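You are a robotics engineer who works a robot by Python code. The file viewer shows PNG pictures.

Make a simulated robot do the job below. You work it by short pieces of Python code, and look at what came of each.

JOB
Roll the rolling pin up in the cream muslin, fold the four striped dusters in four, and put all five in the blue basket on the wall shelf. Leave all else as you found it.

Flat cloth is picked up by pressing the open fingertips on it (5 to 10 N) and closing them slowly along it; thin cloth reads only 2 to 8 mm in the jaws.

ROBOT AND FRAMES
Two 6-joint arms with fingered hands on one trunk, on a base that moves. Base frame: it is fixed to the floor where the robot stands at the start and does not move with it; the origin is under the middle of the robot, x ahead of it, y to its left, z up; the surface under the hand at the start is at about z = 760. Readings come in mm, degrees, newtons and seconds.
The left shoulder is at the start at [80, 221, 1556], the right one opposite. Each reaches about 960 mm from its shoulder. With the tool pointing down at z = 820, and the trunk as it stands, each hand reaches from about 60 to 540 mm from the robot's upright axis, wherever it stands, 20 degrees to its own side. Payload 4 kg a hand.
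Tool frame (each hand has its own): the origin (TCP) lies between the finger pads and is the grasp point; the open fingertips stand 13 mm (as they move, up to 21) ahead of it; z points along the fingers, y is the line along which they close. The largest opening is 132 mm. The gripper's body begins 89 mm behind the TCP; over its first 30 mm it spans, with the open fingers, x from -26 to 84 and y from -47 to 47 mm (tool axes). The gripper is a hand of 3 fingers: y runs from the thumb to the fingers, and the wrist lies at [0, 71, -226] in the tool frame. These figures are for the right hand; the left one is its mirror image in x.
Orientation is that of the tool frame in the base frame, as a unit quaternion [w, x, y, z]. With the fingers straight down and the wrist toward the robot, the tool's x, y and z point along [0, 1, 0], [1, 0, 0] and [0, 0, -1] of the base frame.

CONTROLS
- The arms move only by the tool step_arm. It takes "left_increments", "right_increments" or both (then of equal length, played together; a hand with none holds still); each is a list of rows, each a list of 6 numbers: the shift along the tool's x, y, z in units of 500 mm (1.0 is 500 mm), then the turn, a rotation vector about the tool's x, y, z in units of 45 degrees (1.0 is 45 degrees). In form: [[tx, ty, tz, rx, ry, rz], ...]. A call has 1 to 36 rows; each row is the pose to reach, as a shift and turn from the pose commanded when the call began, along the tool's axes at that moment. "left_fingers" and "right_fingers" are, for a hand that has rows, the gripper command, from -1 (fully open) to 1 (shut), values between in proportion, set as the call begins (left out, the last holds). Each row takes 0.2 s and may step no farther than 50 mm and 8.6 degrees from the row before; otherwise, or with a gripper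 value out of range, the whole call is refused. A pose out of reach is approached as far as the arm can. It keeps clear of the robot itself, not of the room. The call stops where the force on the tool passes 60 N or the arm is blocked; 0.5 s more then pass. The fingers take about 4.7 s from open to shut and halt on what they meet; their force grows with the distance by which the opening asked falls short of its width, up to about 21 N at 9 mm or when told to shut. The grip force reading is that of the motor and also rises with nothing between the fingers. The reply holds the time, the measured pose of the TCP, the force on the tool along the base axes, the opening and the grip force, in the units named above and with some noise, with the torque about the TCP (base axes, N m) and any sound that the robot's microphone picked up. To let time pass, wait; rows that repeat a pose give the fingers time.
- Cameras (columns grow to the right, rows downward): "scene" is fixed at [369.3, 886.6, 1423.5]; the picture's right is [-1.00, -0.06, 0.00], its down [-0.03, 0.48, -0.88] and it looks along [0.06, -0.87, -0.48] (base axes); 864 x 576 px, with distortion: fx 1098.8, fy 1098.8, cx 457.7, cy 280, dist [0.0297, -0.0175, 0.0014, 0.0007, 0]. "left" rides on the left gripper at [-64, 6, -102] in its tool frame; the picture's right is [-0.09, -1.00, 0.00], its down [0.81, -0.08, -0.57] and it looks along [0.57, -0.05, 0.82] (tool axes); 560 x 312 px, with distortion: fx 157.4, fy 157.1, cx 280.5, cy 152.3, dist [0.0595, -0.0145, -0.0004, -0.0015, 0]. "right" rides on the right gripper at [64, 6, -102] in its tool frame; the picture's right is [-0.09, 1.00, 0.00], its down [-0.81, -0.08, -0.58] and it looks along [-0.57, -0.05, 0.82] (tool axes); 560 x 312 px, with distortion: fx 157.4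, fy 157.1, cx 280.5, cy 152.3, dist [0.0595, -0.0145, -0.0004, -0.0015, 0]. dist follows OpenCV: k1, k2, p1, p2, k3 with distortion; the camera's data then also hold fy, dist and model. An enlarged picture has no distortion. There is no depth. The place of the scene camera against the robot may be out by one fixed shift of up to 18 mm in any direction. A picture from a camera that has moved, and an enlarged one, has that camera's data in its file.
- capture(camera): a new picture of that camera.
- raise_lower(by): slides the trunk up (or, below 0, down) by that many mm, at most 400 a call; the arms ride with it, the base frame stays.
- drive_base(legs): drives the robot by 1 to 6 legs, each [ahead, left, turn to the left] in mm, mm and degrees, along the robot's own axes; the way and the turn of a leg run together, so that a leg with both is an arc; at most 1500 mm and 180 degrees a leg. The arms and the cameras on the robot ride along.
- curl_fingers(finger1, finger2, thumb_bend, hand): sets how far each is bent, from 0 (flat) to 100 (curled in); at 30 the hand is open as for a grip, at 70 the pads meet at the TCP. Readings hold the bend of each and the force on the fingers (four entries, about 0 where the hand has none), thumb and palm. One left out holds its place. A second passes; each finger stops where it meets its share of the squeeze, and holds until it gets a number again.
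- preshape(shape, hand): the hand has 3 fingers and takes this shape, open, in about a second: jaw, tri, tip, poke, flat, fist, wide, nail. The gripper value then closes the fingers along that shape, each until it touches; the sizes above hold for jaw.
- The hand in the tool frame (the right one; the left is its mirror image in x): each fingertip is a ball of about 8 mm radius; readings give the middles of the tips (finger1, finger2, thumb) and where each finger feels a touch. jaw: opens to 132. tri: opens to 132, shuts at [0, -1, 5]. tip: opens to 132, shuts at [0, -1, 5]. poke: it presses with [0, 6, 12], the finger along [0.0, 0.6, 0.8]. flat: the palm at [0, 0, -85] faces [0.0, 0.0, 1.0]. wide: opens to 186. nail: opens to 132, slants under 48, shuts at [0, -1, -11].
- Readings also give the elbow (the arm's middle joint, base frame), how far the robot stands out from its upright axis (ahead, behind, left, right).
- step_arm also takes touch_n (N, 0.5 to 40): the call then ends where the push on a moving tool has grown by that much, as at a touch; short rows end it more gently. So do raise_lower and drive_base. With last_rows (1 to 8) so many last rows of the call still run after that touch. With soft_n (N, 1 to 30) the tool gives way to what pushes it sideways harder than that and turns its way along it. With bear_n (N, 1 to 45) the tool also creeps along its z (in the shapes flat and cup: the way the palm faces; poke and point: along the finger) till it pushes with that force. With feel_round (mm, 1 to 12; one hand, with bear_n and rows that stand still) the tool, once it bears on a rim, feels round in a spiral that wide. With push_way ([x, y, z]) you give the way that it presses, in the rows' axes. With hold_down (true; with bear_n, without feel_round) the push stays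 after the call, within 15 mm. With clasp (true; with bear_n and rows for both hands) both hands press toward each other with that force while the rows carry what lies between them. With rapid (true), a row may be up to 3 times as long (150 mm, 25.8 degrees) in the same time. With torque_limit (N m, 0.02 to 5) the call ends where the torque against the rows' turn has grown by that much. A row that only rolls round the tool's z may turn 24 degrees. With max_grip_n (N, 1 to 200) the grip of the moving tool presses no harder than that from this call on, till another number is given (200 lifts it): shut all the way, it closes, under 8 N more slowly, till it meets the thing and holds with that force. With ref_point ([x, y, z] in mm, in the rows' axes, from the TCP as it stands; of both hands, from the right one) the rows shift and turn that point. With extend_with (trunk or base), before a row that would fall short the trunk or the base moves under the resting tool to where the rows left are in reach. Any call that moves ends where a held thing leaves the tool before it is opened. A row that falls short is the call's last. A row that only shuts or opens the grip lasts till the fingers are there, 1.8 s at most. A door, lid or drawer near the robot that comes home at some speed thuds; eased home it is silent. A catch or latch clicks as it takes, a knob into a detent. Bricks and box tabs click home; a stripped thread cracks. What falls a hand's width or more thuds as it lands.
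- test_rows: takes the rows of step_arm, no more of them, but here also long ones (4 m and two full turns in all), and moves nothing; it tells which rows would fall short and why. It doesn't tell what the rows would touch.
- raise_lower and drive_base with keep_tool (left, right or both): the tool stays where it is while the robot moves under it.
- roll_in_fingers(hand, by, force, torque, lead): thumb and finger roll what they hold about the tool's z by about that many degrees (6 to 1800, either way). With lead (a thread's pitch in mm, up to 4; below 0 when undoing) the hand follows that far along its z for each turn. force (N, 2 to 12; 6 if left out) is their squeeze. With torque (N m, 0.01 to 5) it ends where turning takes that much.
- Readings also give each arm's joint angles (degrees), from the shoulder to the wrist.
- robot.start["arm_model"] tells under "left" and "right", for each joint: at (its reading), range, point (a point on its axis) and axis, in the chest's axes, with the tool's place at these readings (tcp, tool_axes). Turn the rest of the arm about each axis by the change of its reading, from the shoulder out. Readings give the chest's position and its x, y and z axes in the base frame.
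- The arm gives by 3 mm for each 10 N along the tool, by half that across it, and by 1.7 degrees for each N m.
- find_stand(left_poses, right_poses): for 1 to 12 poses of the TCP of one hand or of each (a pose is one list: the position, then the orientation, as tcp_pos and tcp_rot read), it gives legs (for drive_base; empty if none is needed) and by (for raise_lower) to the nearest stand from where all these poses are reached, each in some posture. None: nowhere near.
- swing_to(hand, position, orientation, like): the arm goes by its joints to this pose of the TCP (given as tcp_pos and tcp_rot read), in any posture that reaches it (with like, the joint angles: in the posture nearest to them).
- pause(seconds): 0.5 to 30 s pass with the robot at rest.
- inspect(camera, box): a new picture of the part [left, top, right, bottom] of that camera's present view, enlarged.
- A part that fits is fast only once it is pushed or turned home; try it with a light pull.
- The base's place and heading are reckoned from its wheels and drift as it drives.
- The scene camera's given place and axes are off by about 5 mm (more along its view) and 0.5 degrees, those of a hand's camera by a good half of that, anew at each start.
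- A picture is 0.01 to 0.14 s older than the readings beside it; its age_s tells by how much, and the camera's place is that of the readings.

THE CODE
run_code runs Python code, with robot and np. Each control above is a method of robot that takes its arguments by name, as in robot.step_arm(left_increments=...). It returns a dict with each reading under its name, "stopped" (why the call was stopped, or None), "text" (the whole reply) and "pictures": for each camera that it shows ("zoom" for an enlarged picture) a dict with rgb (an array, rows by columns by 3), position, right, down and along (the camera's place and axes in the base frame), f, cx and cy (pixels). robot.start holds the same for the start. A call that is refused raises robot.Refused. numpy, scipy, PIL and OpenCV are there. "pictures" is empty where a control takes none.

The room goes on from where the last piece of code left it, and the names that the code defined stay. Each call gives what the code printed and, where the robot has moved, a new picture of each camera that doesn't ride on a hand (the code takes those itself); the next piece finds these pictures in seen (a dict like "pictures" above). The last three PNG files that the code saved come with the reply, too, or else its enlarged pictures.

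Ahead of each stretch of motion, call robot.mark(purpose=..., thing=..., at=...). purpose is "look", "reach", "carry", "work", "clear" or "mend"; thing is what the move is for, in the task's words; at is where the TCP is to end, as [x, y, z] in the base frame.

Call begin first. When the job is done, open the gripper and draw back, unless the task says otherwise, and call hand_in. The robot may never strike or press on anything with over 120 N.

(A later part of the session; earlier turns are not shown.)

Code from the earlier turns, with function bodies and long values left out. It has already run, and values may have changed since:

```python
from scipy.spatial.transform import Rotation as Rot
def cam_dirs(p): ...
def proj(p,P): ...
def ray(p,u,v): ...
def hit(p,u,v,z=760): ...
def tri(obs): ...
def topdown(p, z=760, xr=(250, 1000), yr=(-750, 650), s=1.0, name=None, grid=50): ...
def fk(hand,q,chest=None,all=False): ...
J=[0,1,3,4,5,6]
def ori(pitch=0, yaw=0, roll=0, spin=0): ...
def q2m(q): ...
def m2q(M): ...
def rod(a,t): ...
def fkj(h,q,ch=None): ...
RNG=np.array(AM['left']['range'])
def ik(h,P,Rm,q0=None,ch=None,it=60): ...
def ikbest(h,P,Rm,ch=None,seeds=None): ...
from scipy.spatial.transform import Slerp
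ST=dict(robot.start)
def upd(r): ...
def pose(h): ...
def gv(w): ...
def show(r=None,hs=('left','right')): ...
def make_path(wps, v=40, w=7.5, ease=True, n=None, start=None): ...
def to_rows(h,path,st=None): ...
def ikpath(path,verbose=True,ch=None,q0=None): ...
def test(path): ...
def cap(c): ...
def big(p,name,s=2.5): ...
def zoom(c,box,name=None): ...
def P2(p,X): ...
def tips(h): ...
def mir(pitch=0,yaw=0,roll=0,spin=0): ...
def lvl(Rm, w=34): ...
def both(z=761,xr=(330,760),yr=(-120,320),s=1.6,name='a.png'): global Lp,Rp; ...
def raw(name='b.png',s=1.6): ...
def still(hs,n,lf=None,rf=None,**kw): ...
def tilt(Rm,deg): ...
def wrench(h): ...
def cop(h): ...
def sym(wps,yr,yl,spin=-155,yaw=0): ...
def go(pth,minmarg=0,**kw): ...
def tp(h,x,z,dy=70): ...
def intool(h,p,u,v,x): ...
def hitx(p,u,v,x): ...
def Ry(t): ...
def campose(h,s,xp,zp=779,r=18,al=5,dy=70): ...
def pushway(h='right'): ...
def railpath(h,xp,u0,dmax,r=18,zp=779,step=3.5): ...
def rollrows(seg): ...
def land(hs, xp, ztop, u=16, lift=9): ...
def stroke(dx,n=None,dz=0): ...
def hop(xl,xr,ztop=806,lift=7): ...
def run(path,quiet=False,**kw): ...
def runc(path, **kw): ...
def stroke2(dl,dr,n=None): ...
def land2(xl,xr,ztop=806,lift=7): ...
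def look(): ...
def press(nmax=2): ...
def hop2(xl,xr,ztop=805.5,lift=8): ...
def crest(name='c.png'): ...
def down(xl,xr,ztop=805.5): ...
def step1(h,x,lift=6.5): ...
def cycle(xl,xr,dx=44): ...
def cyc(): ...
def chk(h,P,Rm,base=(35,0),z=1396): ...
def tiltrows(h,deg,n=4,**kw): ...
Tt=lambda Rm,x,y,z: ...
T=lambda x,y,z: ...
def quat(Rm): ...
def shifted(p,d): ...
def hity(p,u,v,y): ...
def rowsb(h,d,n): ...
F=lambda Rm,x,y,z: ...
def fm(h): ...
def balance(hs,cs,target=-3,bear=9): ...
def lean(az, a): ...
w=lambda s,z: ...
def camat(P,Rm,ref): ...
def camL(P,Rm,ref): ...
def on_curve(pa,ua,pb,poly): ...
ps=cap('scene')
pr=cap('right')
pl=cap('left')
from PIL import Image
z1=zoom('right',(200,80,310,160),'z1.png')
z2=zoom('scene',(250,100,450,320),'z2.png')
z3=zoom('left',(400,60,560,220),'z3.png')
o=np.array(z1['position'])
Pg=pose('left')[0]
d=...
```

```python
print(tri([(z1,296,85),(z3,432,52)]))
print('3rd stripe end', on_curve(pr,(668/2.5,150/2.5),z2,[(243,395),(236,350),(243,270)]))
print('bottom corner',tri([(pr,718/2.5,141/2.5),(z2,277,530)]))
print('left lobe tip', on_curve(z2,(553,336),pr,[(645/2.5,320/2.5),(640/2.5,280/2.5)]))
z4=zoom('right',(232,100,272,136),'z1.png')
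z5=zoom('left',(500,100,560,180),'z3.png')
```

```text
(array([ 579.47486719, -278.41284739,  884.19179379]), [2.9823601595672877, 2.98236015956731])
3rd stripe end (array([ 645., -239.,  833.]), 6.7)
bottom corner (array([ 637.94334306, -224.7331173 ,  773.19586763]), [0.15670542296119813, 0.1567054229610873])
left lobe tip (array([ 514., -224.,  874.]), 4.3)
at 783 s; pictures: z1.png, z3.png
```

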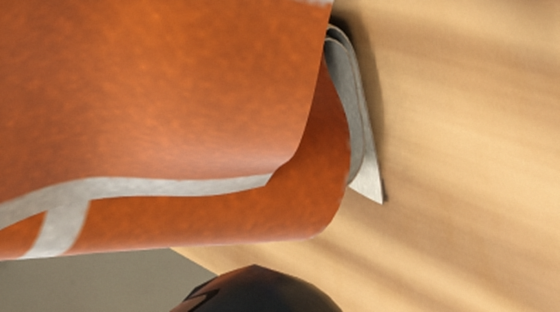

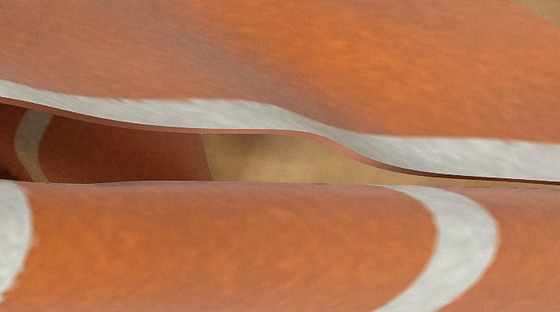

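```python
for j in robot.start['arm_model']['left']['joints'] if isinstance(robot.start['arm_model']['left'],dict) and 'joints' in robot.start['arm_model']['left'] else []: print(j['range'],end=' ')
print(ST['left_joint angles'],ST['right_joint angles'],J, ST['chest position'])
q0=np.array(ST['left_joint angles'],float)
for cz in (1412,1580):
  ch={'p':np.array([41,-342.,cz]),'R':np.eye(3)}
  for P in [(580,-225,1135),(580,-100,1135)]:
    print('chest',cz,P)
    for yaw in (-22,10):
      for pit in (60,45,30,15,0):
        row=[]
        for sp in (-30,0,30,60,90):
            Rm=ori(pit,yaw,0,sp); q,e,m=ik('left',np.array(P,float),Rm,q0.copy(),ch)
            row.append(f'{int(m):4d}' if e<2 else '  --')
        print('  yaw',yaw,'pitch',pit,row)
```

```text
[-3.9, -8.5, 0.0, 140.5, 11.6, -91.0, -12.6] [9.8, 12.4, 0.0, 81.3, 92.7, -95.8, 93.5] [0, 1, 3, 4, 5, 6] [37.7, -342.6, 1412.3]
chest 1412 (580, -225, 1135)
  yaw -22 pitch 60 ['  -2', ' -11', '  -8', '   3', '  13']
  yaw -22 pitch 45 [' -19', ' -29', ' -25', ' -10', '   7']
  yaw -22 pitch 30 [' -31', ' -42', ' -37', ' -22', '  -3']
  yaw -22 pitch 15 [' -38', ' -51', ' -45', ' -30', ' -13']
  yaw -22 pitch 0 [' -41', ' -56', ' -51', ' -35', ' -20']
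  yaw 10 pitch 60 [' -13', ' -12', '   0', '   6', '   6']
  yaw 10 pitch 45 [' -29', ' -28', ' -16', '   2', '   7']
  yaw 10 pitch 30 [' -41', ' -40', ' -27', '  -9', '   9']
  yaw 10 pitch 15 [' -50', ' -47', ' -32', ' -15', '   0']
  yaw 10 pitch 0 [' -57', ' -50', ' -34', ' -19', '  -6']
chest 1412 (580, -100, 1135)
  yaw -22 pitch 60 ['   0', ' -13', ' -15', '  -7', '   7']
  yaw -22 pitch 45 [' -16', ' -29', ' -30', ' -19', '  -2']
  yaw -22 pitch 30 [' -27', ' -41', ' -42', ' -29', ' -12']
  yaw -22 pitch 15 [' -32', ' -48', ' -52', ' -38', ' -21']
  yaw -22 pitch 0 [' -33', ' -50', ' -59', ' -44', ' -28']
  yaw 10 pitch 60 ['  -8', ' -11', '  -3', '   6', '   5']
  yaw 10 pitch 45 [' -25', ' -29', ' -21', '  -3', '   7']
  yaw 10 pitch 30 [' -37', ' -43', ' -32', ' -15', '   3']
  yaw 10 pitch 15 [' -46', ' -52', ' -39', ' -23', '  -6']
  yaw 10 pitch 0 [' -51', ' -58', ' -43', ' -27', ' -13']
chest 1580 (580, -225, 1135)
  yaw -22 pitch 60 ['  25', '  20', '  19', '  24', '  33']
  yaw -22 pitch 45 ['   8', '   0', '   0', '   9', '  24']
  yaw -22 pitch 30 ['  -7', ' -16', ' -14', '  -3', '  13']
  yaw -22 pitch 15 [' -19', ' -27', ' -25', ' -14', '   2']
  yaw -22 pitch 0 [' -26', ' -35', ' -33', ' -21', '  -5']
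  yaw 10 pitch 60 ['  11', '  17', '  25', '  25', '  27']
  yaw 10 pitch 45 ['  -4', '   0', '  12', '  25', '  25']
  yaw 10 pitch 30 [' -18', ' -14', '  -2', '  15', '  27']
  yaw 10 pitch 15 [' -28', ' -25', ' -13', '   3', '  21']
  yaw 10 pitch 0 [' -36', ' -32', ' -20', '  -4', '  11']
chest 1580 (580, -100, 1135)
  yaw -22 pitch 60 ['  24', '  17', '   9', '   9', '  16']
  yaw -22 pitch 45 ['  12', '   0', '  -5', '  -1', '   9']
  yaw -22 pitch 30 ['  -2', ' -15', ' -19', ' -12', '   0']
  yaw -22 pitch 15 [' -13', ' -26', ' -29', ' -22', '  -7']
  yaw -22 pitch 0 [' -20', ' -33', ' -37', ' -29', ' -14']
  yaw 10 pitch 60 ['  20', '  20', '  23', '  24', '  27']
  yaw 10 pitch 45 ['   1', '   0', '   7', '  21', '  25']
  yaw 10 pitch 30 [' -14', ' -16', '  -9', '   5', '  25']
  yaw 10 pitch 15 [' -25', ' -28', ' -20', '  -5', '  12']
  yaw 10 pitch 0 [' -34', ' -37', ' -28', ' -13', '   2']
at 783 s; pictures: none, as the robot has not moved
```

```python
print(RNG)
q0=np.array(ST['left_joint angles'],float)
for cz in (1412,1500):
  ch={'p':np.array([38,-342.,cz]),'R':np.eye(3)}
  for P in [(620,-200,1140)]:
    print('chest',cz,P)
    for yaw in (-22,0,20):
      for pit in (85,70,55,40):
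        row=[]; q=q0.copy()
        for sp in (-30,-45,-60,-75,-90):
            Rm=ori(pit,yaw,0,sp); q,e,m=ik('left',np.array(P,float),Rm,q.copy(),ch)
            row.append(f'{int(m):4d}' if e<2 else '  --')
        print('  yaw',yaw,'pitch',pit,row,np.round(q[J]).astype(int))
  q0r=np.array(ST['right_joint angles'],float)
  for P in [(560,-220,895),(480,-260,900)]:
    for yaw in (0,20,40):
      row=[]
      for pit in (60,75,90,100):
        q,e,m=ik('right',np.array(P,float),ori(pit,yaw,0,-90),q0r.copy(),ch); row.append((int(m),list(np.round(q[J]).astype(int).tolist())) if e<2 else '--')
      print(' R',P,yaw,row)
```

```text
[[-107.  107.]
 [ -66.  124.]
 [   0.    0.]
 [   2.  147.]
 [-164.  164.]
 [-115.  115.]
 [-172.  172.]]
chest 1412 (620, -200, 1140)
  yaw -22 pitch 85 ['  12', '  13', '  14', '  15', '  17'] [-13 -13 129 -49 -43 -51]
  yaw -22 pitch 70 ['  12', '  11', '  11', '  12', '  12'] [-13  -6 134 -36 -62 -74]
  yaw -22 pitch 55 ['  -6', '   1', '  11', '  13', '  12'] [-14   3 134 -34 -81 -90]
  yaw -22 pitch 40 [' -21', ' -12', '  -3', '   6', '  16'] [ -15   14  130  -35  -98 -103]
  yaw 0 pitch 85 ['  15', '  17', '  19', '  21', '  23'] [-28  -6 123 -76 -73 -34]
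  yaw 0 pitch 70 ['   5', '   9', '  15', '  18', '  19'] [-27   0 128 -65 -83 -55]
  yaw 0 pitch 55 [' -12', '  -7', '   0', '   8', '  18'] [-25   8 128 -59 -97 -73]
  yaw 0 pitch 40 [' -27', ' -20', ' -13', '  -4', '   5'] [ -23   18  124  -56 -110  -88]
  yaw 20 pitch 85 ['  12', '  11', '  12', '  14', '  18'] [-35   4 112 -89 -96 -29]
  yaw 20 pitch 70 ['  -3', '  -2', '   0', '   5', '  12'] [ -33    9  117  -80 -103  -47]
  yaw 20 pitch 55 [' -19', ' -16', ' -11', '  -4', '   3'] [ -30   16  117  -74 -112  -63]
  yaw 20 pitch 40 [' -32', ' -28', ' -22', ' -14', '  -6'] [ -26   23  115  -69 -121  -77]
 R (560, -220, 895) 0 [(53, [-47, -2, 93, -7, -24, 118]), (4, [-50, -3, 85, -66, -10, 167]), (55, [-51, 0, 72, 32, 21, 60]), (-33, [-51, 4, 60, 198, -35, -112])]
 R (560, -220, 895) 20 [(51, [-36, -4, 96, 47, -36, 58]), (58, [-37, -6, 88, 79, -24, 17]), (37, [-38, -4, 76, 127, -28, -40]), (20, [-38, 0, 65, 143, -40, -63])]
 R (560, -220, 895) 40 [(53, [-26, 0, 92, 63, -62, 35]), (59, [-25, -2, 85, 81, -56, 8]), (57, [-24, 0, 72, 102, -58, -22]), (50, [-24, 4, 60, 114, -64, -41])]
 R (480, -260, 900) 0 [(39, [-54, -14, 106, -20, -26, 133]), (-5, [-58, -15, 97, -75, -17, 177]), (48, [-59, -13, 85, 49, 25, 44]), (-46, [-58, -9, 75, 211, -36, -125])]
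 R (480, -260, 900) 20 [(38, [-39, -17, 109, 44, -34, 62]), (46, [-41, -19, 101, 79, -20, 17]), (30, [-42, -17, 89, 134, -25, -46]), (15, [-42, -14, 79, 148, -37, -67])]
 R (480, -260, 900) 40 [(41, [-25, -14, 106, 63, -62, 35]), (48, [-24, -16, 98, 81, -56, 8]), (51, [-24, -14, 86, 101, -58, -21]), (51, [-24, -11, 76, 113, -64, -38])]
chest 1500 (620, -200, 1140)
  yaw -22 pitch 85 ['  22', '  23', '  25', '  27', '  30'] [-13 -16 117 -65 -34 -30]
  yaw -22 pitch 70 ['  20', '  20', '  21', '  21', '  23'] [-13 -12 124 -44 -49 -61]
  yaw -22 pitch 55 ['   8', '  16', '  21', '  20', '  20'] [-14  -5 126 -36 -68 -80]
  yaw -22 pitch 40 ['  -8', '   0', '   8', '  18', '  22'] [-15   4 124 -35 -85 -94]
  yaw 0 pitch 85 ['  25', '  27', '  30', '  32', '  35'] [-28  -9 111 -81 -70 -18]
  yaw 0 pitch 70 ['  19', '  22', '  26', '  27', '  29'] [-27  -6 118 -67 -77 -41]
  yaw 0 pitch 55 ['   0', '   4', '  10', '  18', '  26'] [-25   1 120 -58 -88 -60]
  yaw 0 pitch 40 [' -15', ' -10', '  -3', '   4', '  14'] [ -23    9  118  -53 -101  -76]
  yaw 20 pitch 85 ['  21', '  18', '  17', '  17', '  19'] [-35   1 100 -87 -96 -15]
  yaw 20 pitch 70 ['   7', '   6', '   7', '  10', '  14'] [ -33    4  107  -77 -100  -33]
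  yaw 20 pitch 55 ['  -7', '  -6', '  -3', '   1', '   7'] [ -30    9  110  -69 -107  -49]
  yaw 20 pitch 40 [' -21', ' -19', ' -14', '  -8', '   0'] [ -26   15  109  -63 -116  -63]
 R (560, -220, 895) 0 [(41, [-47, 1, 75, -19, -9, 131]), (56, [-50, 3, 63, 36, 15, 67]), (-33, [-51, 11, 40, 197, -40, -103]), '--']
 R (560, -220, 895) 20 [(64, [-36, -1, 77, 67, -28, 34]), (49, [-37, 0, 67, 114, -26, -22]), (18, [-38, 6, 47, 146, -42, -63]), '--']
 R (560, -220, 895) 40 [(59, [-26, 3, 73, 72, -56, 18]), (60, [-25, 3, 62, 93, -55, -12]), (38, [-24, 11, 40, 113, -64, -44]), '--']
 R (480, -260, 900) 0 [(16, [-54, -11, 89, -42, -13, 155]), (49, [-58, -10, 77, 58, 19, 47]), (-47, [-59, -4, 60, 212, -38, -116]), (-38, [-58, 3, 43, 202, -55, -112])]
 R (480, -260, 900) 20 [(51, [-39, -15, 91, 65, -25, 38]), (45, [-41, -14, 81, 118, -22, -24]), (14, [-42, -9, 65, 150, -38, -65]), (7, [-42, -3, 49, 157, -54, -80])]
 R (480, -260, 900) 40 [(54, [-25, -11, 88, 71, -57, 20]), (55, [-24, -11, 78, 92, -55, -10]), (52, [-24, -6, 62, 110, -63, -39]), (42, [-24, 1, 45, 120, -73, -58])]
at 783 s; pictures: none, as the robot has not moved
```

```python
robot.mark(purpose='mend',thing='orange striped duster',at=[605,-205,1155])
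pth=make_path({'left':[((605,-205,1155),ori(68,-8,0,-80))]},w=6)
ikpath(pth)
r=go(pth)
upd(robot.pause(seconds=1.5))
ps=cap('scene'); pr=cap('right'); pl=cap('left')
big(pr,'r.png'); big(pl,'l.png'); z2=zoom('scene',(180,0,520,330),'z2.png')
```

```text
left rows 16 min margin 7 at 4 max err 0.1 max dq 5 q_end [-23  -1 135 -53 -87 -60] wrist end [ 393. -245. 1251.] wrist xmax [ 393. -245. 1251.]
t 786.9 stopped: None | base [36.2, -342.4, -0.9] chest [37.7, -342.7, 1412.3]
  left [605.1, -205.1, 1154.6] F [-0.2, -1.0, 1.5] w 0.0 gf 7.2 ff [0.1, 0.0, 0.0, 0.0, 0.0, 0.0] q [-23  -1 136 -53 -87 -60]
at 790 s; pictures: scene, r.png, l.png, z2.png
```

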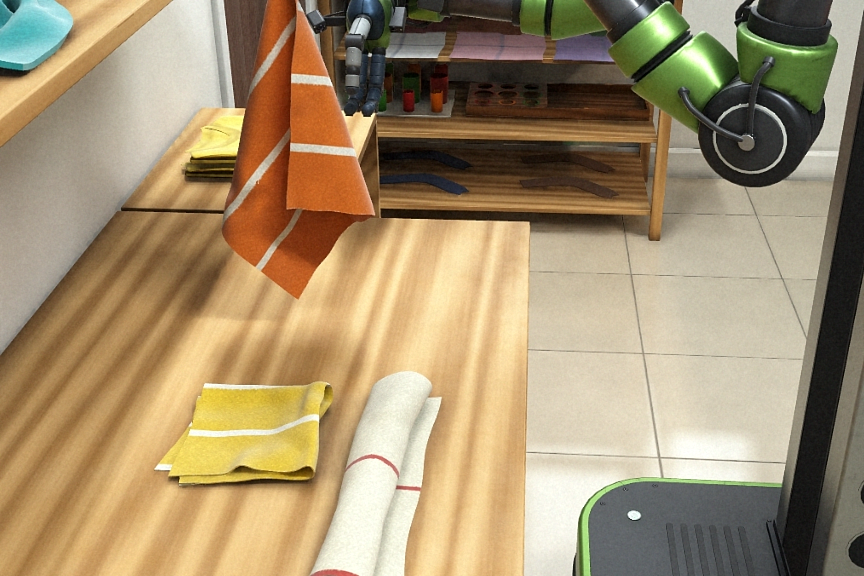

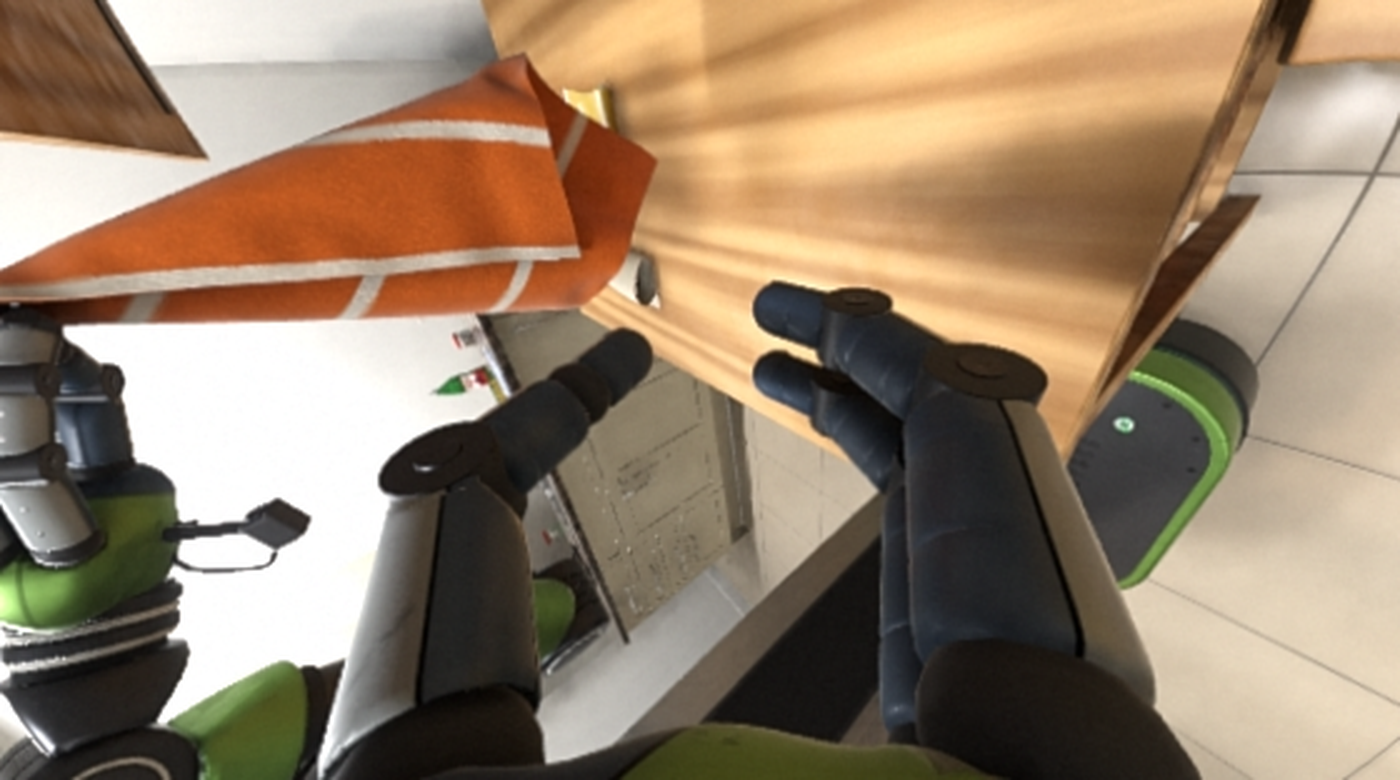

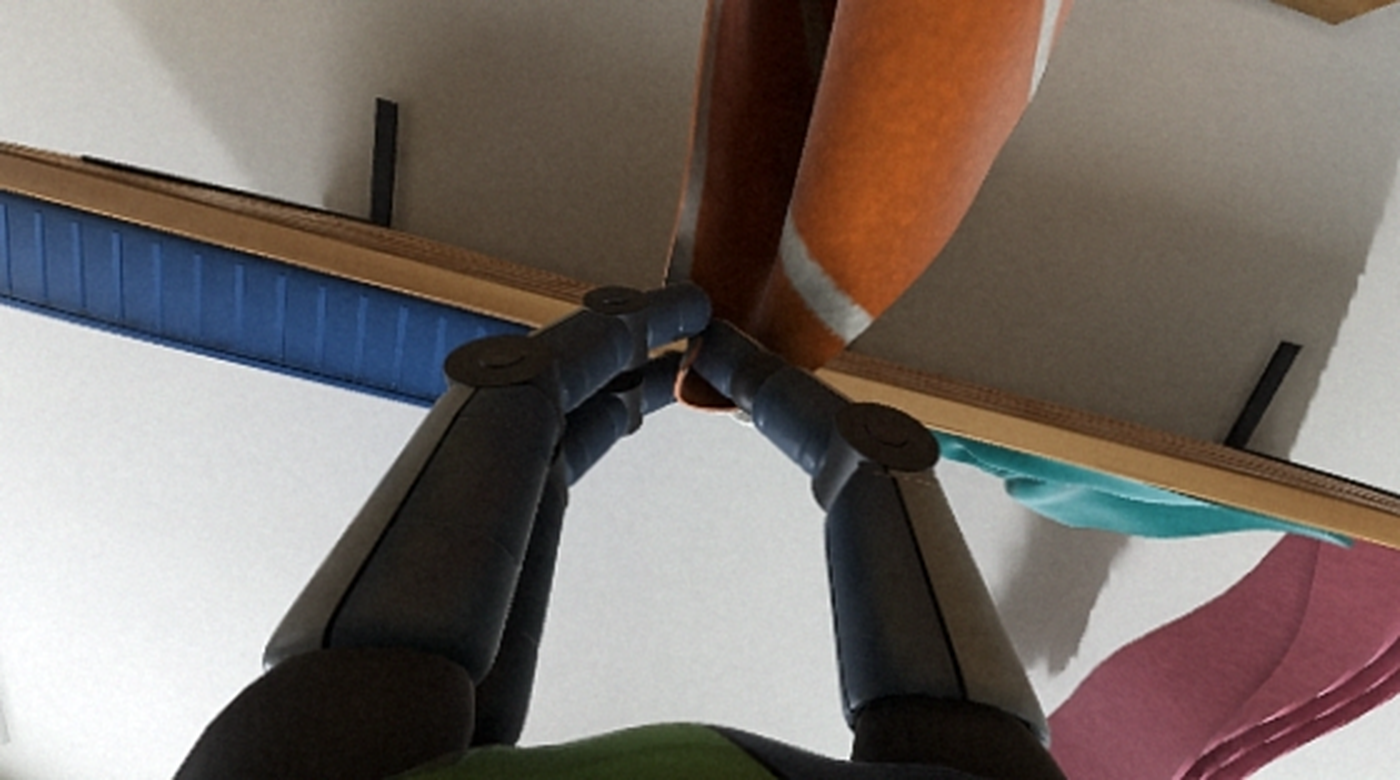

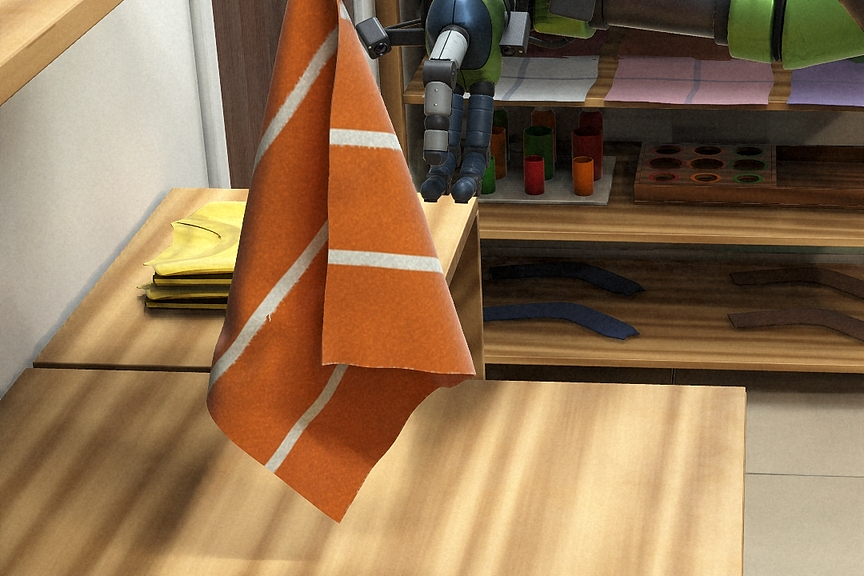

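```python
z1=zoom('right',(190,20,280,130),'z1.png')
pr1=cap('right')
Pg=pose('left')[0]
o=np.array(pr['position']); d=ray(pr,580/2.5,257/2.5)
for t in range(240,400,15):
    X=o+d*t
    print(t,np.round(X),round(np.linalg.norm(X-Pg)),np.round(2.5*proj(pl,X[None])[0]))
for uv in [(0,300),(100,296),(200,290),(300,281),(400,272),(500,264)]:
    print(uv,on_curve(pr,(uv[0]/2.5,uv[1]/2.5),pl,[(667/2.5,280/2.5),(690/2.5,150/2.5),(708/2.5,0),(740/2.5,-250/2.5)]))
print('bottom',tri([(pr,657/2.5,160/2.5),(z2,340,522)]))
print('right fold',tri([(pr,525/2.5,54/2.5),(z2,207,405)]))
print('left fold', on_curve(z2,(474,374),pr,[(580/2.5,305/2.5),(620/2.5,270/2.5)]))
print('3rd stripe end',tri([(pr,580/2.5,117/2.5),(z2,270,468)]))
```

```text
240 [ 596. -295.  937.] 236 [  nan 1261.]
255 [ 593. -281.  932.] 236 [  nan 2002.]
270 [ 591. -267.  927.] 236 [  nan 3165.]
285 [ 588. -253.  922.] 238 [  nan 5029.]
300 [ 585. -239.  918.] 240 [  nan 8088.]
315 [ 582. -226.  913.] 244 [   nan 13250.]
330 [ 579. -212.  908.] 248 [   nan 22256.]
345 [ 576. -198.  903.] 253 [   nan 38580.]
360 [ 574. -184.  898.] 259 [   nan 69539.]
375 [ 571. -170.  894.] 266 [    nan 131499.]
390 [ 568. -156.  889.] 273 [    nan 263859.]
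(0, 300) (array([ 623., -225., 1137.]), 4.3)
(100, 296) (array([ 616., -223., 1117.]), 0.4)
(200, 290) (array([ 610., -224., 1090.]), 0.2)
(300, 281) (array([ 605., -226., 1056.]), 0.4)
(400, 272) (array([ 602., -230., 1018.]), 3.0)
(500, 264) (array([ 610., -239.,  984.]), 22.9)
bottom (array([ 625.36891549, -180.07317131,  804.47999691]), [6.350393295123891, 6.350393295123992])
right fold (array([ 699.83062421, -176.72268451,  889.39172221]), [3.4468745717633174, 3.446874571763322])
left fold (array([ 531., -182.,  911.]), 3.8)
3rd stripe end (array([ 662.1422582 , -160.42351464,  854.73419097]), [6.236102790694954, 6.236102790694815])
at 792 s; pictures: z1.png
```

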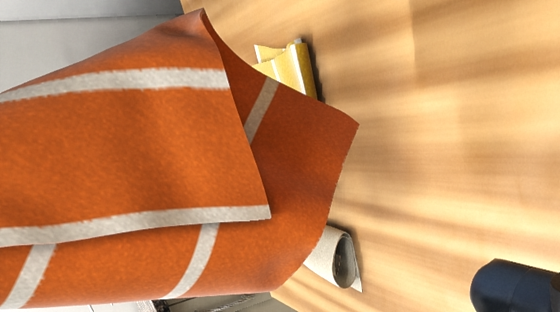

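```python
robot.mark(purpose='mend',thing='orange striped duster',at=[597,-222,925])
Rg=ori(78,18,0,-90)
pth=make_path({'right':[((535,-345,948),ori(64,12,0,-92)),((525,-248,940),Rg)]},v=35,w=6)
ikpath(pth)
r=go(pth)
pr2=cap('right'); big(pr2,'r.png')
```

```text
right rows 18 min margin 20 at 0 max err 0.1 max dq 9 q_end [-39 -13 101  70 -21  25] wrist end [ 337. -383.  987.] wrist xmax [ 561. -648. 1041.]
t 796.1 stopped: None | base [36.2, -342.4, -0.9] chest [36.6, -342.2, 1412.3]
  right [525.0, -248.2, 939.7] F [0.8, -1.6, 2.2] w 30.1 gf 0.0 ff [0.0, 0.0, 0.0, 0.0, 0.0, 0.0] q [-40 -14 101  70 -21  26]
at 796 s; pictures: scene, r.png
```

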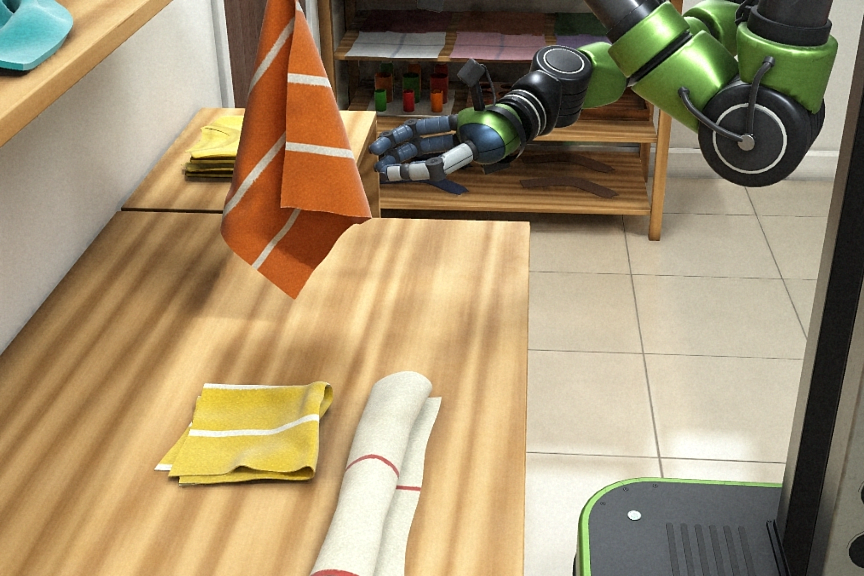

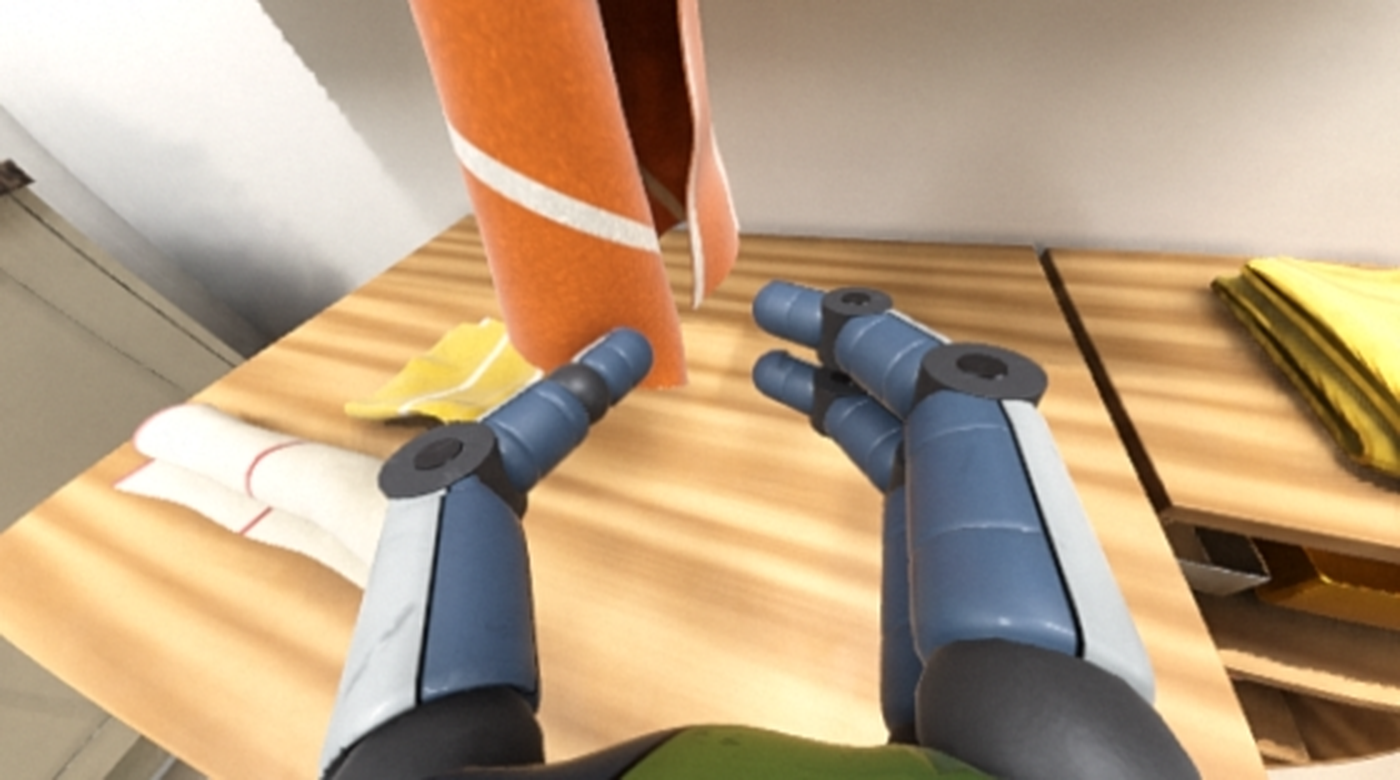

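```python
print(tri([(pr,580/2.5,257/2.5),(pr2,695/2.5,309/2.5)]))
print('2nd stripe end',on_curve(pr,(549/2.5,138/2.5),pr2,[(738/2.5,235/2.5),(735/2.5,265/2.5),(700/2.5,305/2.5)]))
for uv in [(500,264),(400,272)]:
    print(uv,on_curve(pr,(uv[0]/2.5,uv[1]/2.5),pr2,[(694/2.5,300/2.5),(687/2.5,200/2.5),(693/2.5,150/2.5),(678/2.5,0)]))
print('stripe on lobe', on_curve(pr2,(658/2.5,240/2.5),pr,[(500/2.5,312/2.5),(525/2.5,263/2.5),(565/2.5,170/2.5)]))
import time
ims=[]
for i in range(4):
    p=cap('right'); ims.append(p['rgb'][0:180,180:330]); time.sleep(0.15)
Image.fromarray(np.hstack(ims)).resize((1500,450),Image.BICUBIC).save('m.png'); pr3=p
print(tips('right'))
```

```text
(array([ 582.30704174, -224.77175076,  913.20105231]), [0.6696015993589661, 0.6696015993590715])
2nd stripe end (array([ 654., -228.,  910.]), 0.1)
(500, 264) (array([ 591., -225.,  965.]), 0.0)
(400, 272) (array([ 599., -226., 1015.]), 1.8)
stripe on lobe (array([ 587., -210.,  944.]), 0.2)
[[ 538.80582462 -267.73971911  950.35497929]
 [ 534.55474448 -269.3447633   927.49689208]
 [ 521.11383253 -224.96787218  939.13791524]]
at 797 s; pictures: m.png
```

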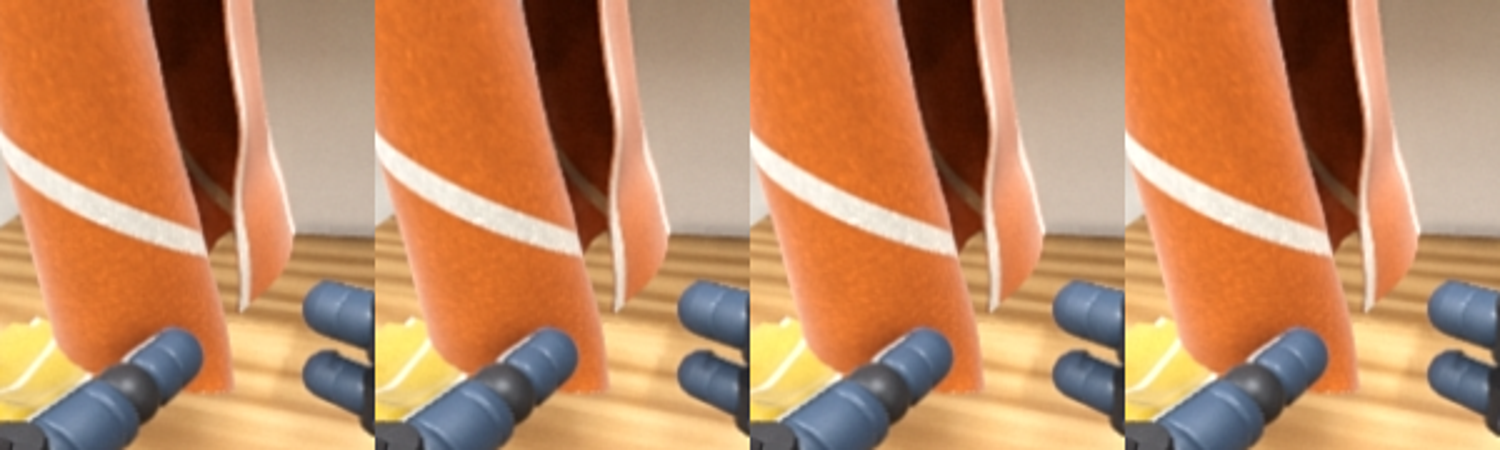

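```python
print('lobe',hit(pr3,686/2.5,385/2.5,905),hit(pr3,686/2.5,385/2.5,890),on_curve(pr3,(686/2.5,385/2.5),pr,[(580/2.5,305/2.5),(625/2.5,265/2.5),(635/2.5,220/2.5),(657/2.5,160/2.5)]))
Rg=ori(84,26,0,-90)
pth=make_path({'right':[((565,-241,934),Rg),((600,-226,930),Rg)]},v=14,w=5)
ikpath(pth)
r=go(pth)
pr4=cap('right'); big(pr4,'r.png')
```

```text
lobe [ 544.08731506 -231.57084231  905.        ] [ 556.49822945 -225.4921976   890.        ] (array([ 568., -220.,  876.]), 0.0)
right rows 8 min margin 47 at 0 max err 0.0 max dq 8 q_end [-30  -1  83  93 -37  -3] wrist end [ 429. -388.  954.] wrist xmax [ 429. -388.  954.]
t 798.8 stopped: None | base [36.2, -342.5, -0.9] chest [37.1, -342.0, 1412.3]
  right [600.1, -225.6, 930.6] F [0.3, -1.0, 2.1] w 30.1 gf 0.1 ff [0.1, 0.0, 0.0, 0.0, 0.0, 0.1] q [-30  -2  84  92 -37  -3]
at 799 s; pictures: scene, r.png
```

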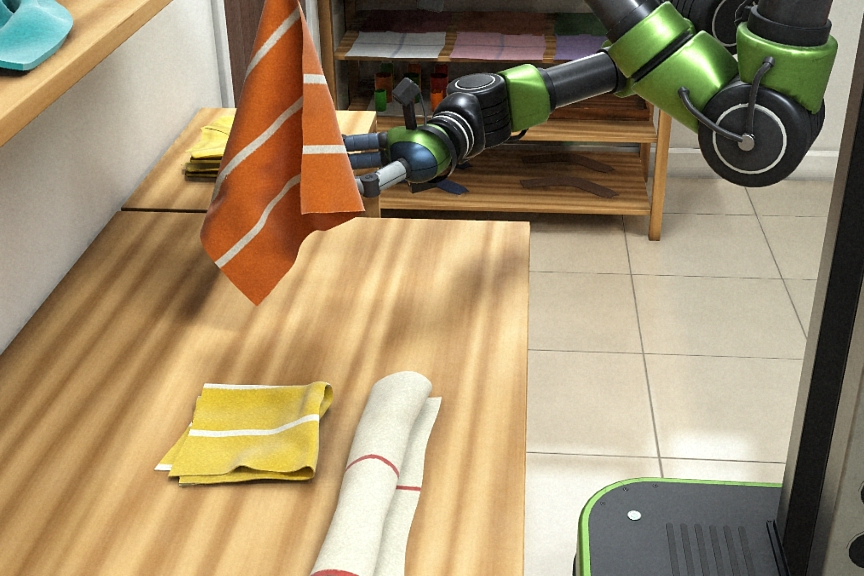

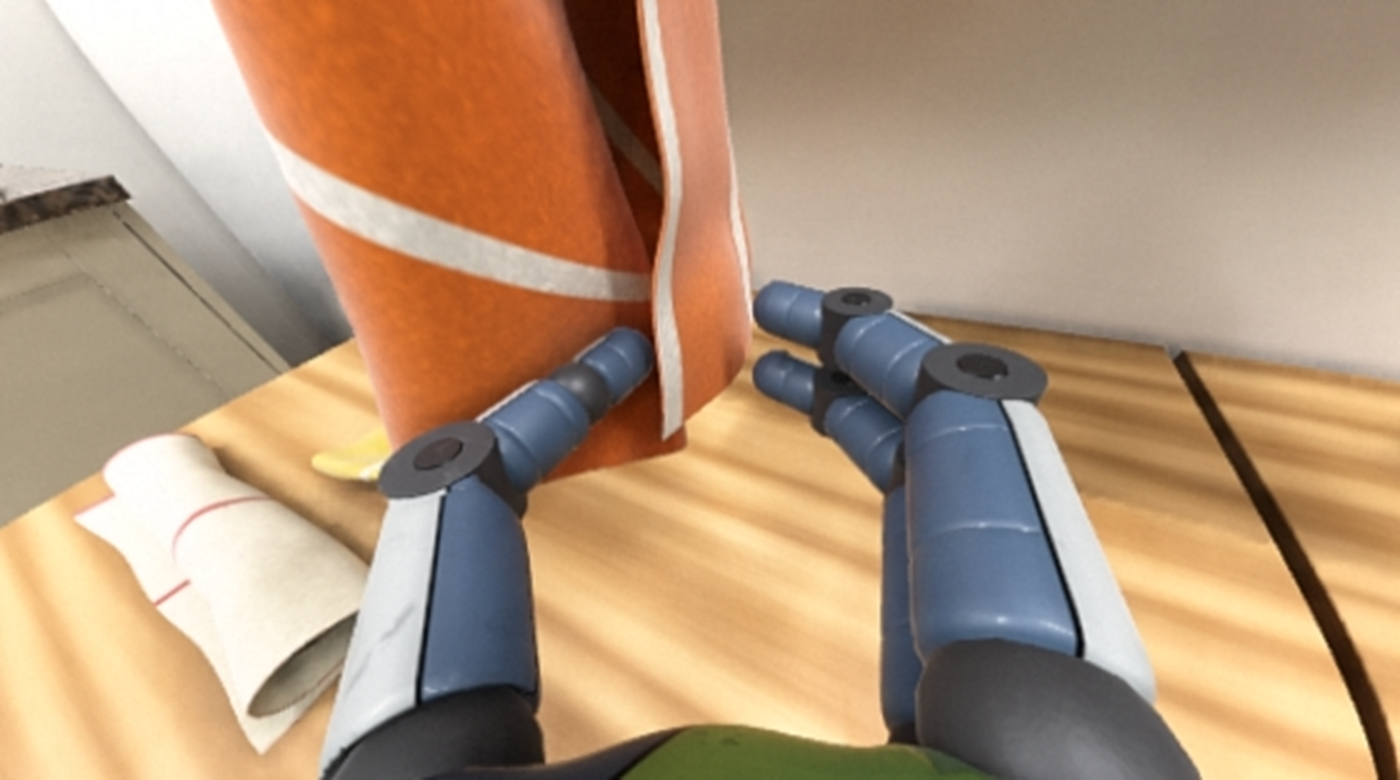

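```python
P,Rm=pose('right')
pr5=cap('right'); zz=zoom('right',(220,100,320,190),'z1.png')
for z in (908,913,918):
    X=hit(pr4,665/2.5,438/2.5,z); print(z,np.round(X),np.round(Rm.T@(X-P)))
print(ST['right_fingertips'])
```

```text
908 [ 585. -217.  908.] [-23. -15.  -7.]
913 [ 582. -220.  913.] [-19. -14. -12.]
918 [ 578. -222.  918.] [-14. -13. -17.]
[[12.0, 22.8, 4.7], [-11.3, 23.1, 5.1], [0.1, -23.3, 3.5]]
at 801 s; pictures: z1.png
```

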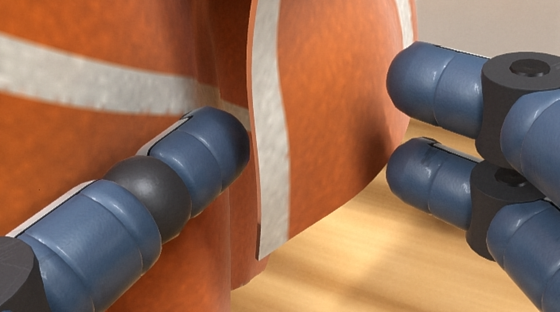

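```python
r=upd(robot.step_arm(right_increments=[[0,-1.5/500,3.5/500,0,0,0],[0,-3/500,7/500,0,0,0]]))
r=still(['right'],6,rf=-100 if False else None,right_fingers=1,max_grip_n=7)
pr6=cap('right'); big(pr6,'r.png')
```

```text
t 804.7 stopped: None | base [36.2, -342.4, -0.9] chest [37.2, -342.0, 1412.3]
  right [604.9, -219.9, 929.7] F [-0.2, -1.1, 2.6] w 0.0 gf 6.9 ff [0.0, 0.0, 0.1, 0.0, 0.1, 0.0] q [-30   0  83  93 -36  -4]
at 805 s; pictures: scene, r.png
```

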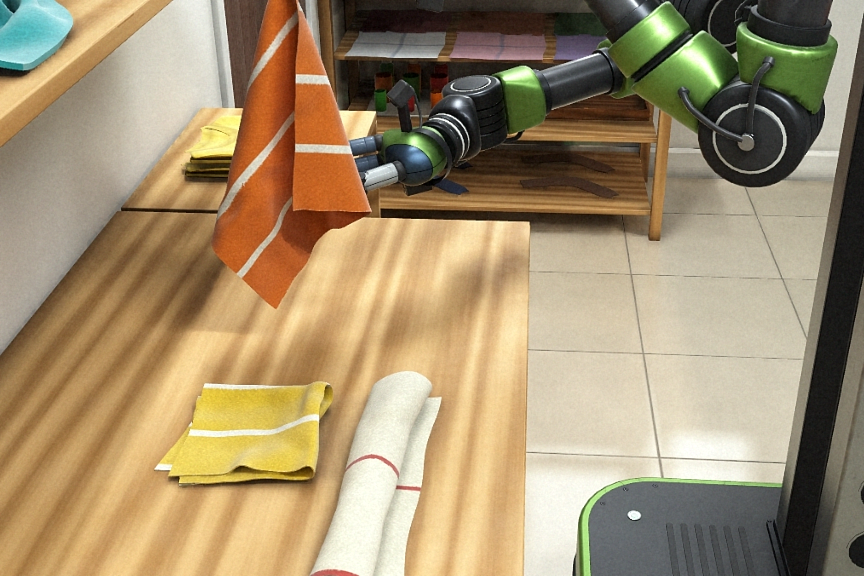

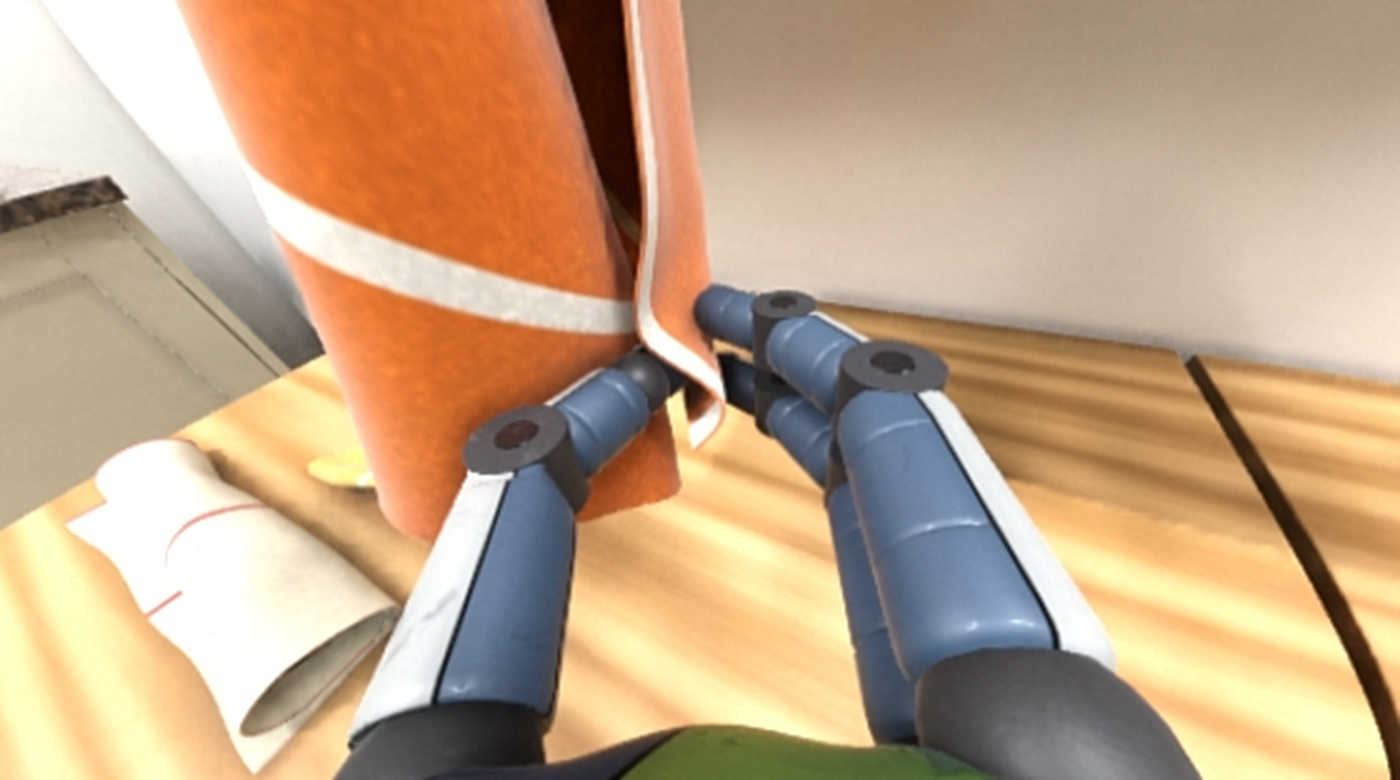

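```python
def arcway(n=4):
    L=[];Rr=[]
    c0=np.array([605,-212.5,1042.]); c1=np.array([545,-300,1075.])
    RL0=pose('left')[1]; RR0=pose('right')[1]
    RL1=ori(70,-35,0,0); RR1=ori(62,12,0,0)
    sl=Slerp([0,1],Rot.from_matrix([RL0,RL1])); sr=Slerp([0,1],Rot.from_matrix([RR0,RR1]))
    for i in range(1,n+1):
        s=i/n; a=np.radians(4+86*s); c=c0+(c1-c0)*s; d=np.array([0,np.sin(a),np.cos(a)])*(222+8*s)/2
        L.append((c+d,sl(s).as_matrix())); Rr.append((c-d,sr(s).as_matrix()))
    return L,Rr
L,Rr=arcway()
pth=make_path({'left':L,'right':Rr},v=22,w=6)
ikpath(pth)
print([round(np.linalg.norm(a[0]-b[0])) for a,b in zip(pth['left'],pth['right'])])
print(robot.test_rows(**{h+'_increments':to_rows(h,l[:36]) for h,l in pth.items()})['text'][:600])
ch={'p':np.array([38,-342.,1412]),'R':np.eye(3)}
for P,pit in [((545,-185,1030),60),((600,-185,980),50),((670,-185,905),40),((600,-185,860),40),((540,-185,790),35)]:
    q,e,m=ik('left',np.array(P,float),ori(pit,-30,0,0),np.array([-4,-8,0,140,12,-91,-12.]),ch)
    q2,e2,m2=ik('right',np.array(P,float)-[0,232,0],ori(pit,12,0,0),np.array([-4,-8,0,140,12,-91,-12.]),ch)
    print(P,pit,round(m),np.round(q[J]),round(m2),np.round(q2[J]))
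```

```text
left rows 17 min margin 5 at 7 max err 0.1 max dq 5 q_end [  10   -8  136   21 -105  -34] wrist end [ 391.  -77. 1219.] wrist xmax [ 393. -241. 1254.]
right rows 17 min margin 3 at 16 max err 0.1 max dq 10 q_end [ -24   -3  136   -4 -112    8] wrist end [ 383. -450. 1243.] wrist xmax [ 434. -388.  959.]
[225, 224, 223, 223, 224, 225, 226, 226, 226, 226, 226, 228, 229, 229, 230, 230, 230]
every row is in reach
left fingertips at the last pose, as now bent (base frame): [[544.0, -199.0, 1077.0], [557.0, -179.0, 1078.0], [547.0, -187.0, 1068.0]]
right fingertips at the last pose, as now bent (base frame): [[552.0, -402.0, 1077.0], [557.0, -425.0, 1077.0], [548.0, -415.0, 1066.0]]
(545, -185, 1030) 60 7 [   3.   -7.  132.   11. -108.  -28.] 9 [ -22.   -6.  132.   -4. -106.    9.]
(600, -185, 980) 50 4 [  -0.    3.  116.    5. -111.  -28.] 5 [ -18.    4.  116.   -1. -110.    6.]
(670, -185, 905) 40 8 [  -2.   16.   90.   -0. -107.  -28.] 9 [ -15.   17.   89.    0. -106.    3.]
(600, -185, 860) 40 13 [  -3.    4.   98.   -0. -102.  -27.] 13 [ -18.    6.   96.    0. -102.    6.]
(540, -185, 790) 35 18 [ -4.  -3.  95.  -2. -97. -26.] 17 [-20.  -0.  93.   1. -98.   8.]
at 805 s; pictures: scene
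```

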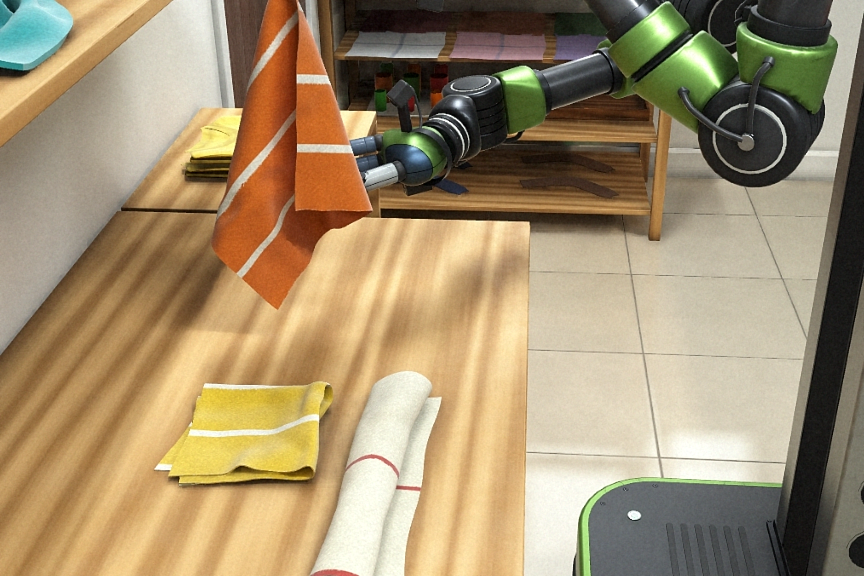

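```python
robot.mark(purpose='mend',thing='orange striped duster',at=[525,-415,1068])
L=[(p+np.array([-20,0,-7])*(i+1)/4,R) for i,(p,R) in enumerate(L)]
Rr=[(p+np.array([-20,0,-7])*(i+1)/4,R) for i,(p,R) in enumerate(Rr)]
Rr[-1]=(Rr[-1][0],ori(66,12,0,0))
pth=make_path({'left':L,'right':Rr},v=20,w=5.5)
ikpath(pth)
r=go(pth)
pr=cap('right'); pl=cap('left'); big(pr,'r.png'); big(pl,'l.png')
```

```text
left rows 19 min margin 4 at 9 max err 0.1 max dq 5 q_end [  11  -12  138   21 -104  -36] wrist end [ 371.  -77. 1212.] wrist xmax [ 392. -241. 1254.]
right rows 19 min margin 9 at 18 max err 0.0 max dq 9 q_end [ -26   -9  138   -6 -104   10] wrist end [ 352. -452. 1224.] wrist xmax [ 433. -387.  958.]
t 809.4 stopped: None | base [36.2, -342.4, -0.9] chest [36.5, -341.9, 1412.3]
  left [525.1, -185.1, 1068.2] F [0.0, -0.4, 2.3] w 0.0 gf 7.1 ff [0.1, 0.0, 0.0, 0.0, 0.0, 0.0] q [  11  -12  139   22 -103  -36]
  right [525.9, -414.6, 1067.5] F [0.8, -1.0, 1.2] w 0.0 gf 7.3 ff [0.0, 0.1, 0.0, 0.0, 0.0, 0.0] q [ -26   -9  139   -5 -104   10]
at 810 s; pictures: scene, r.png, l.png
```

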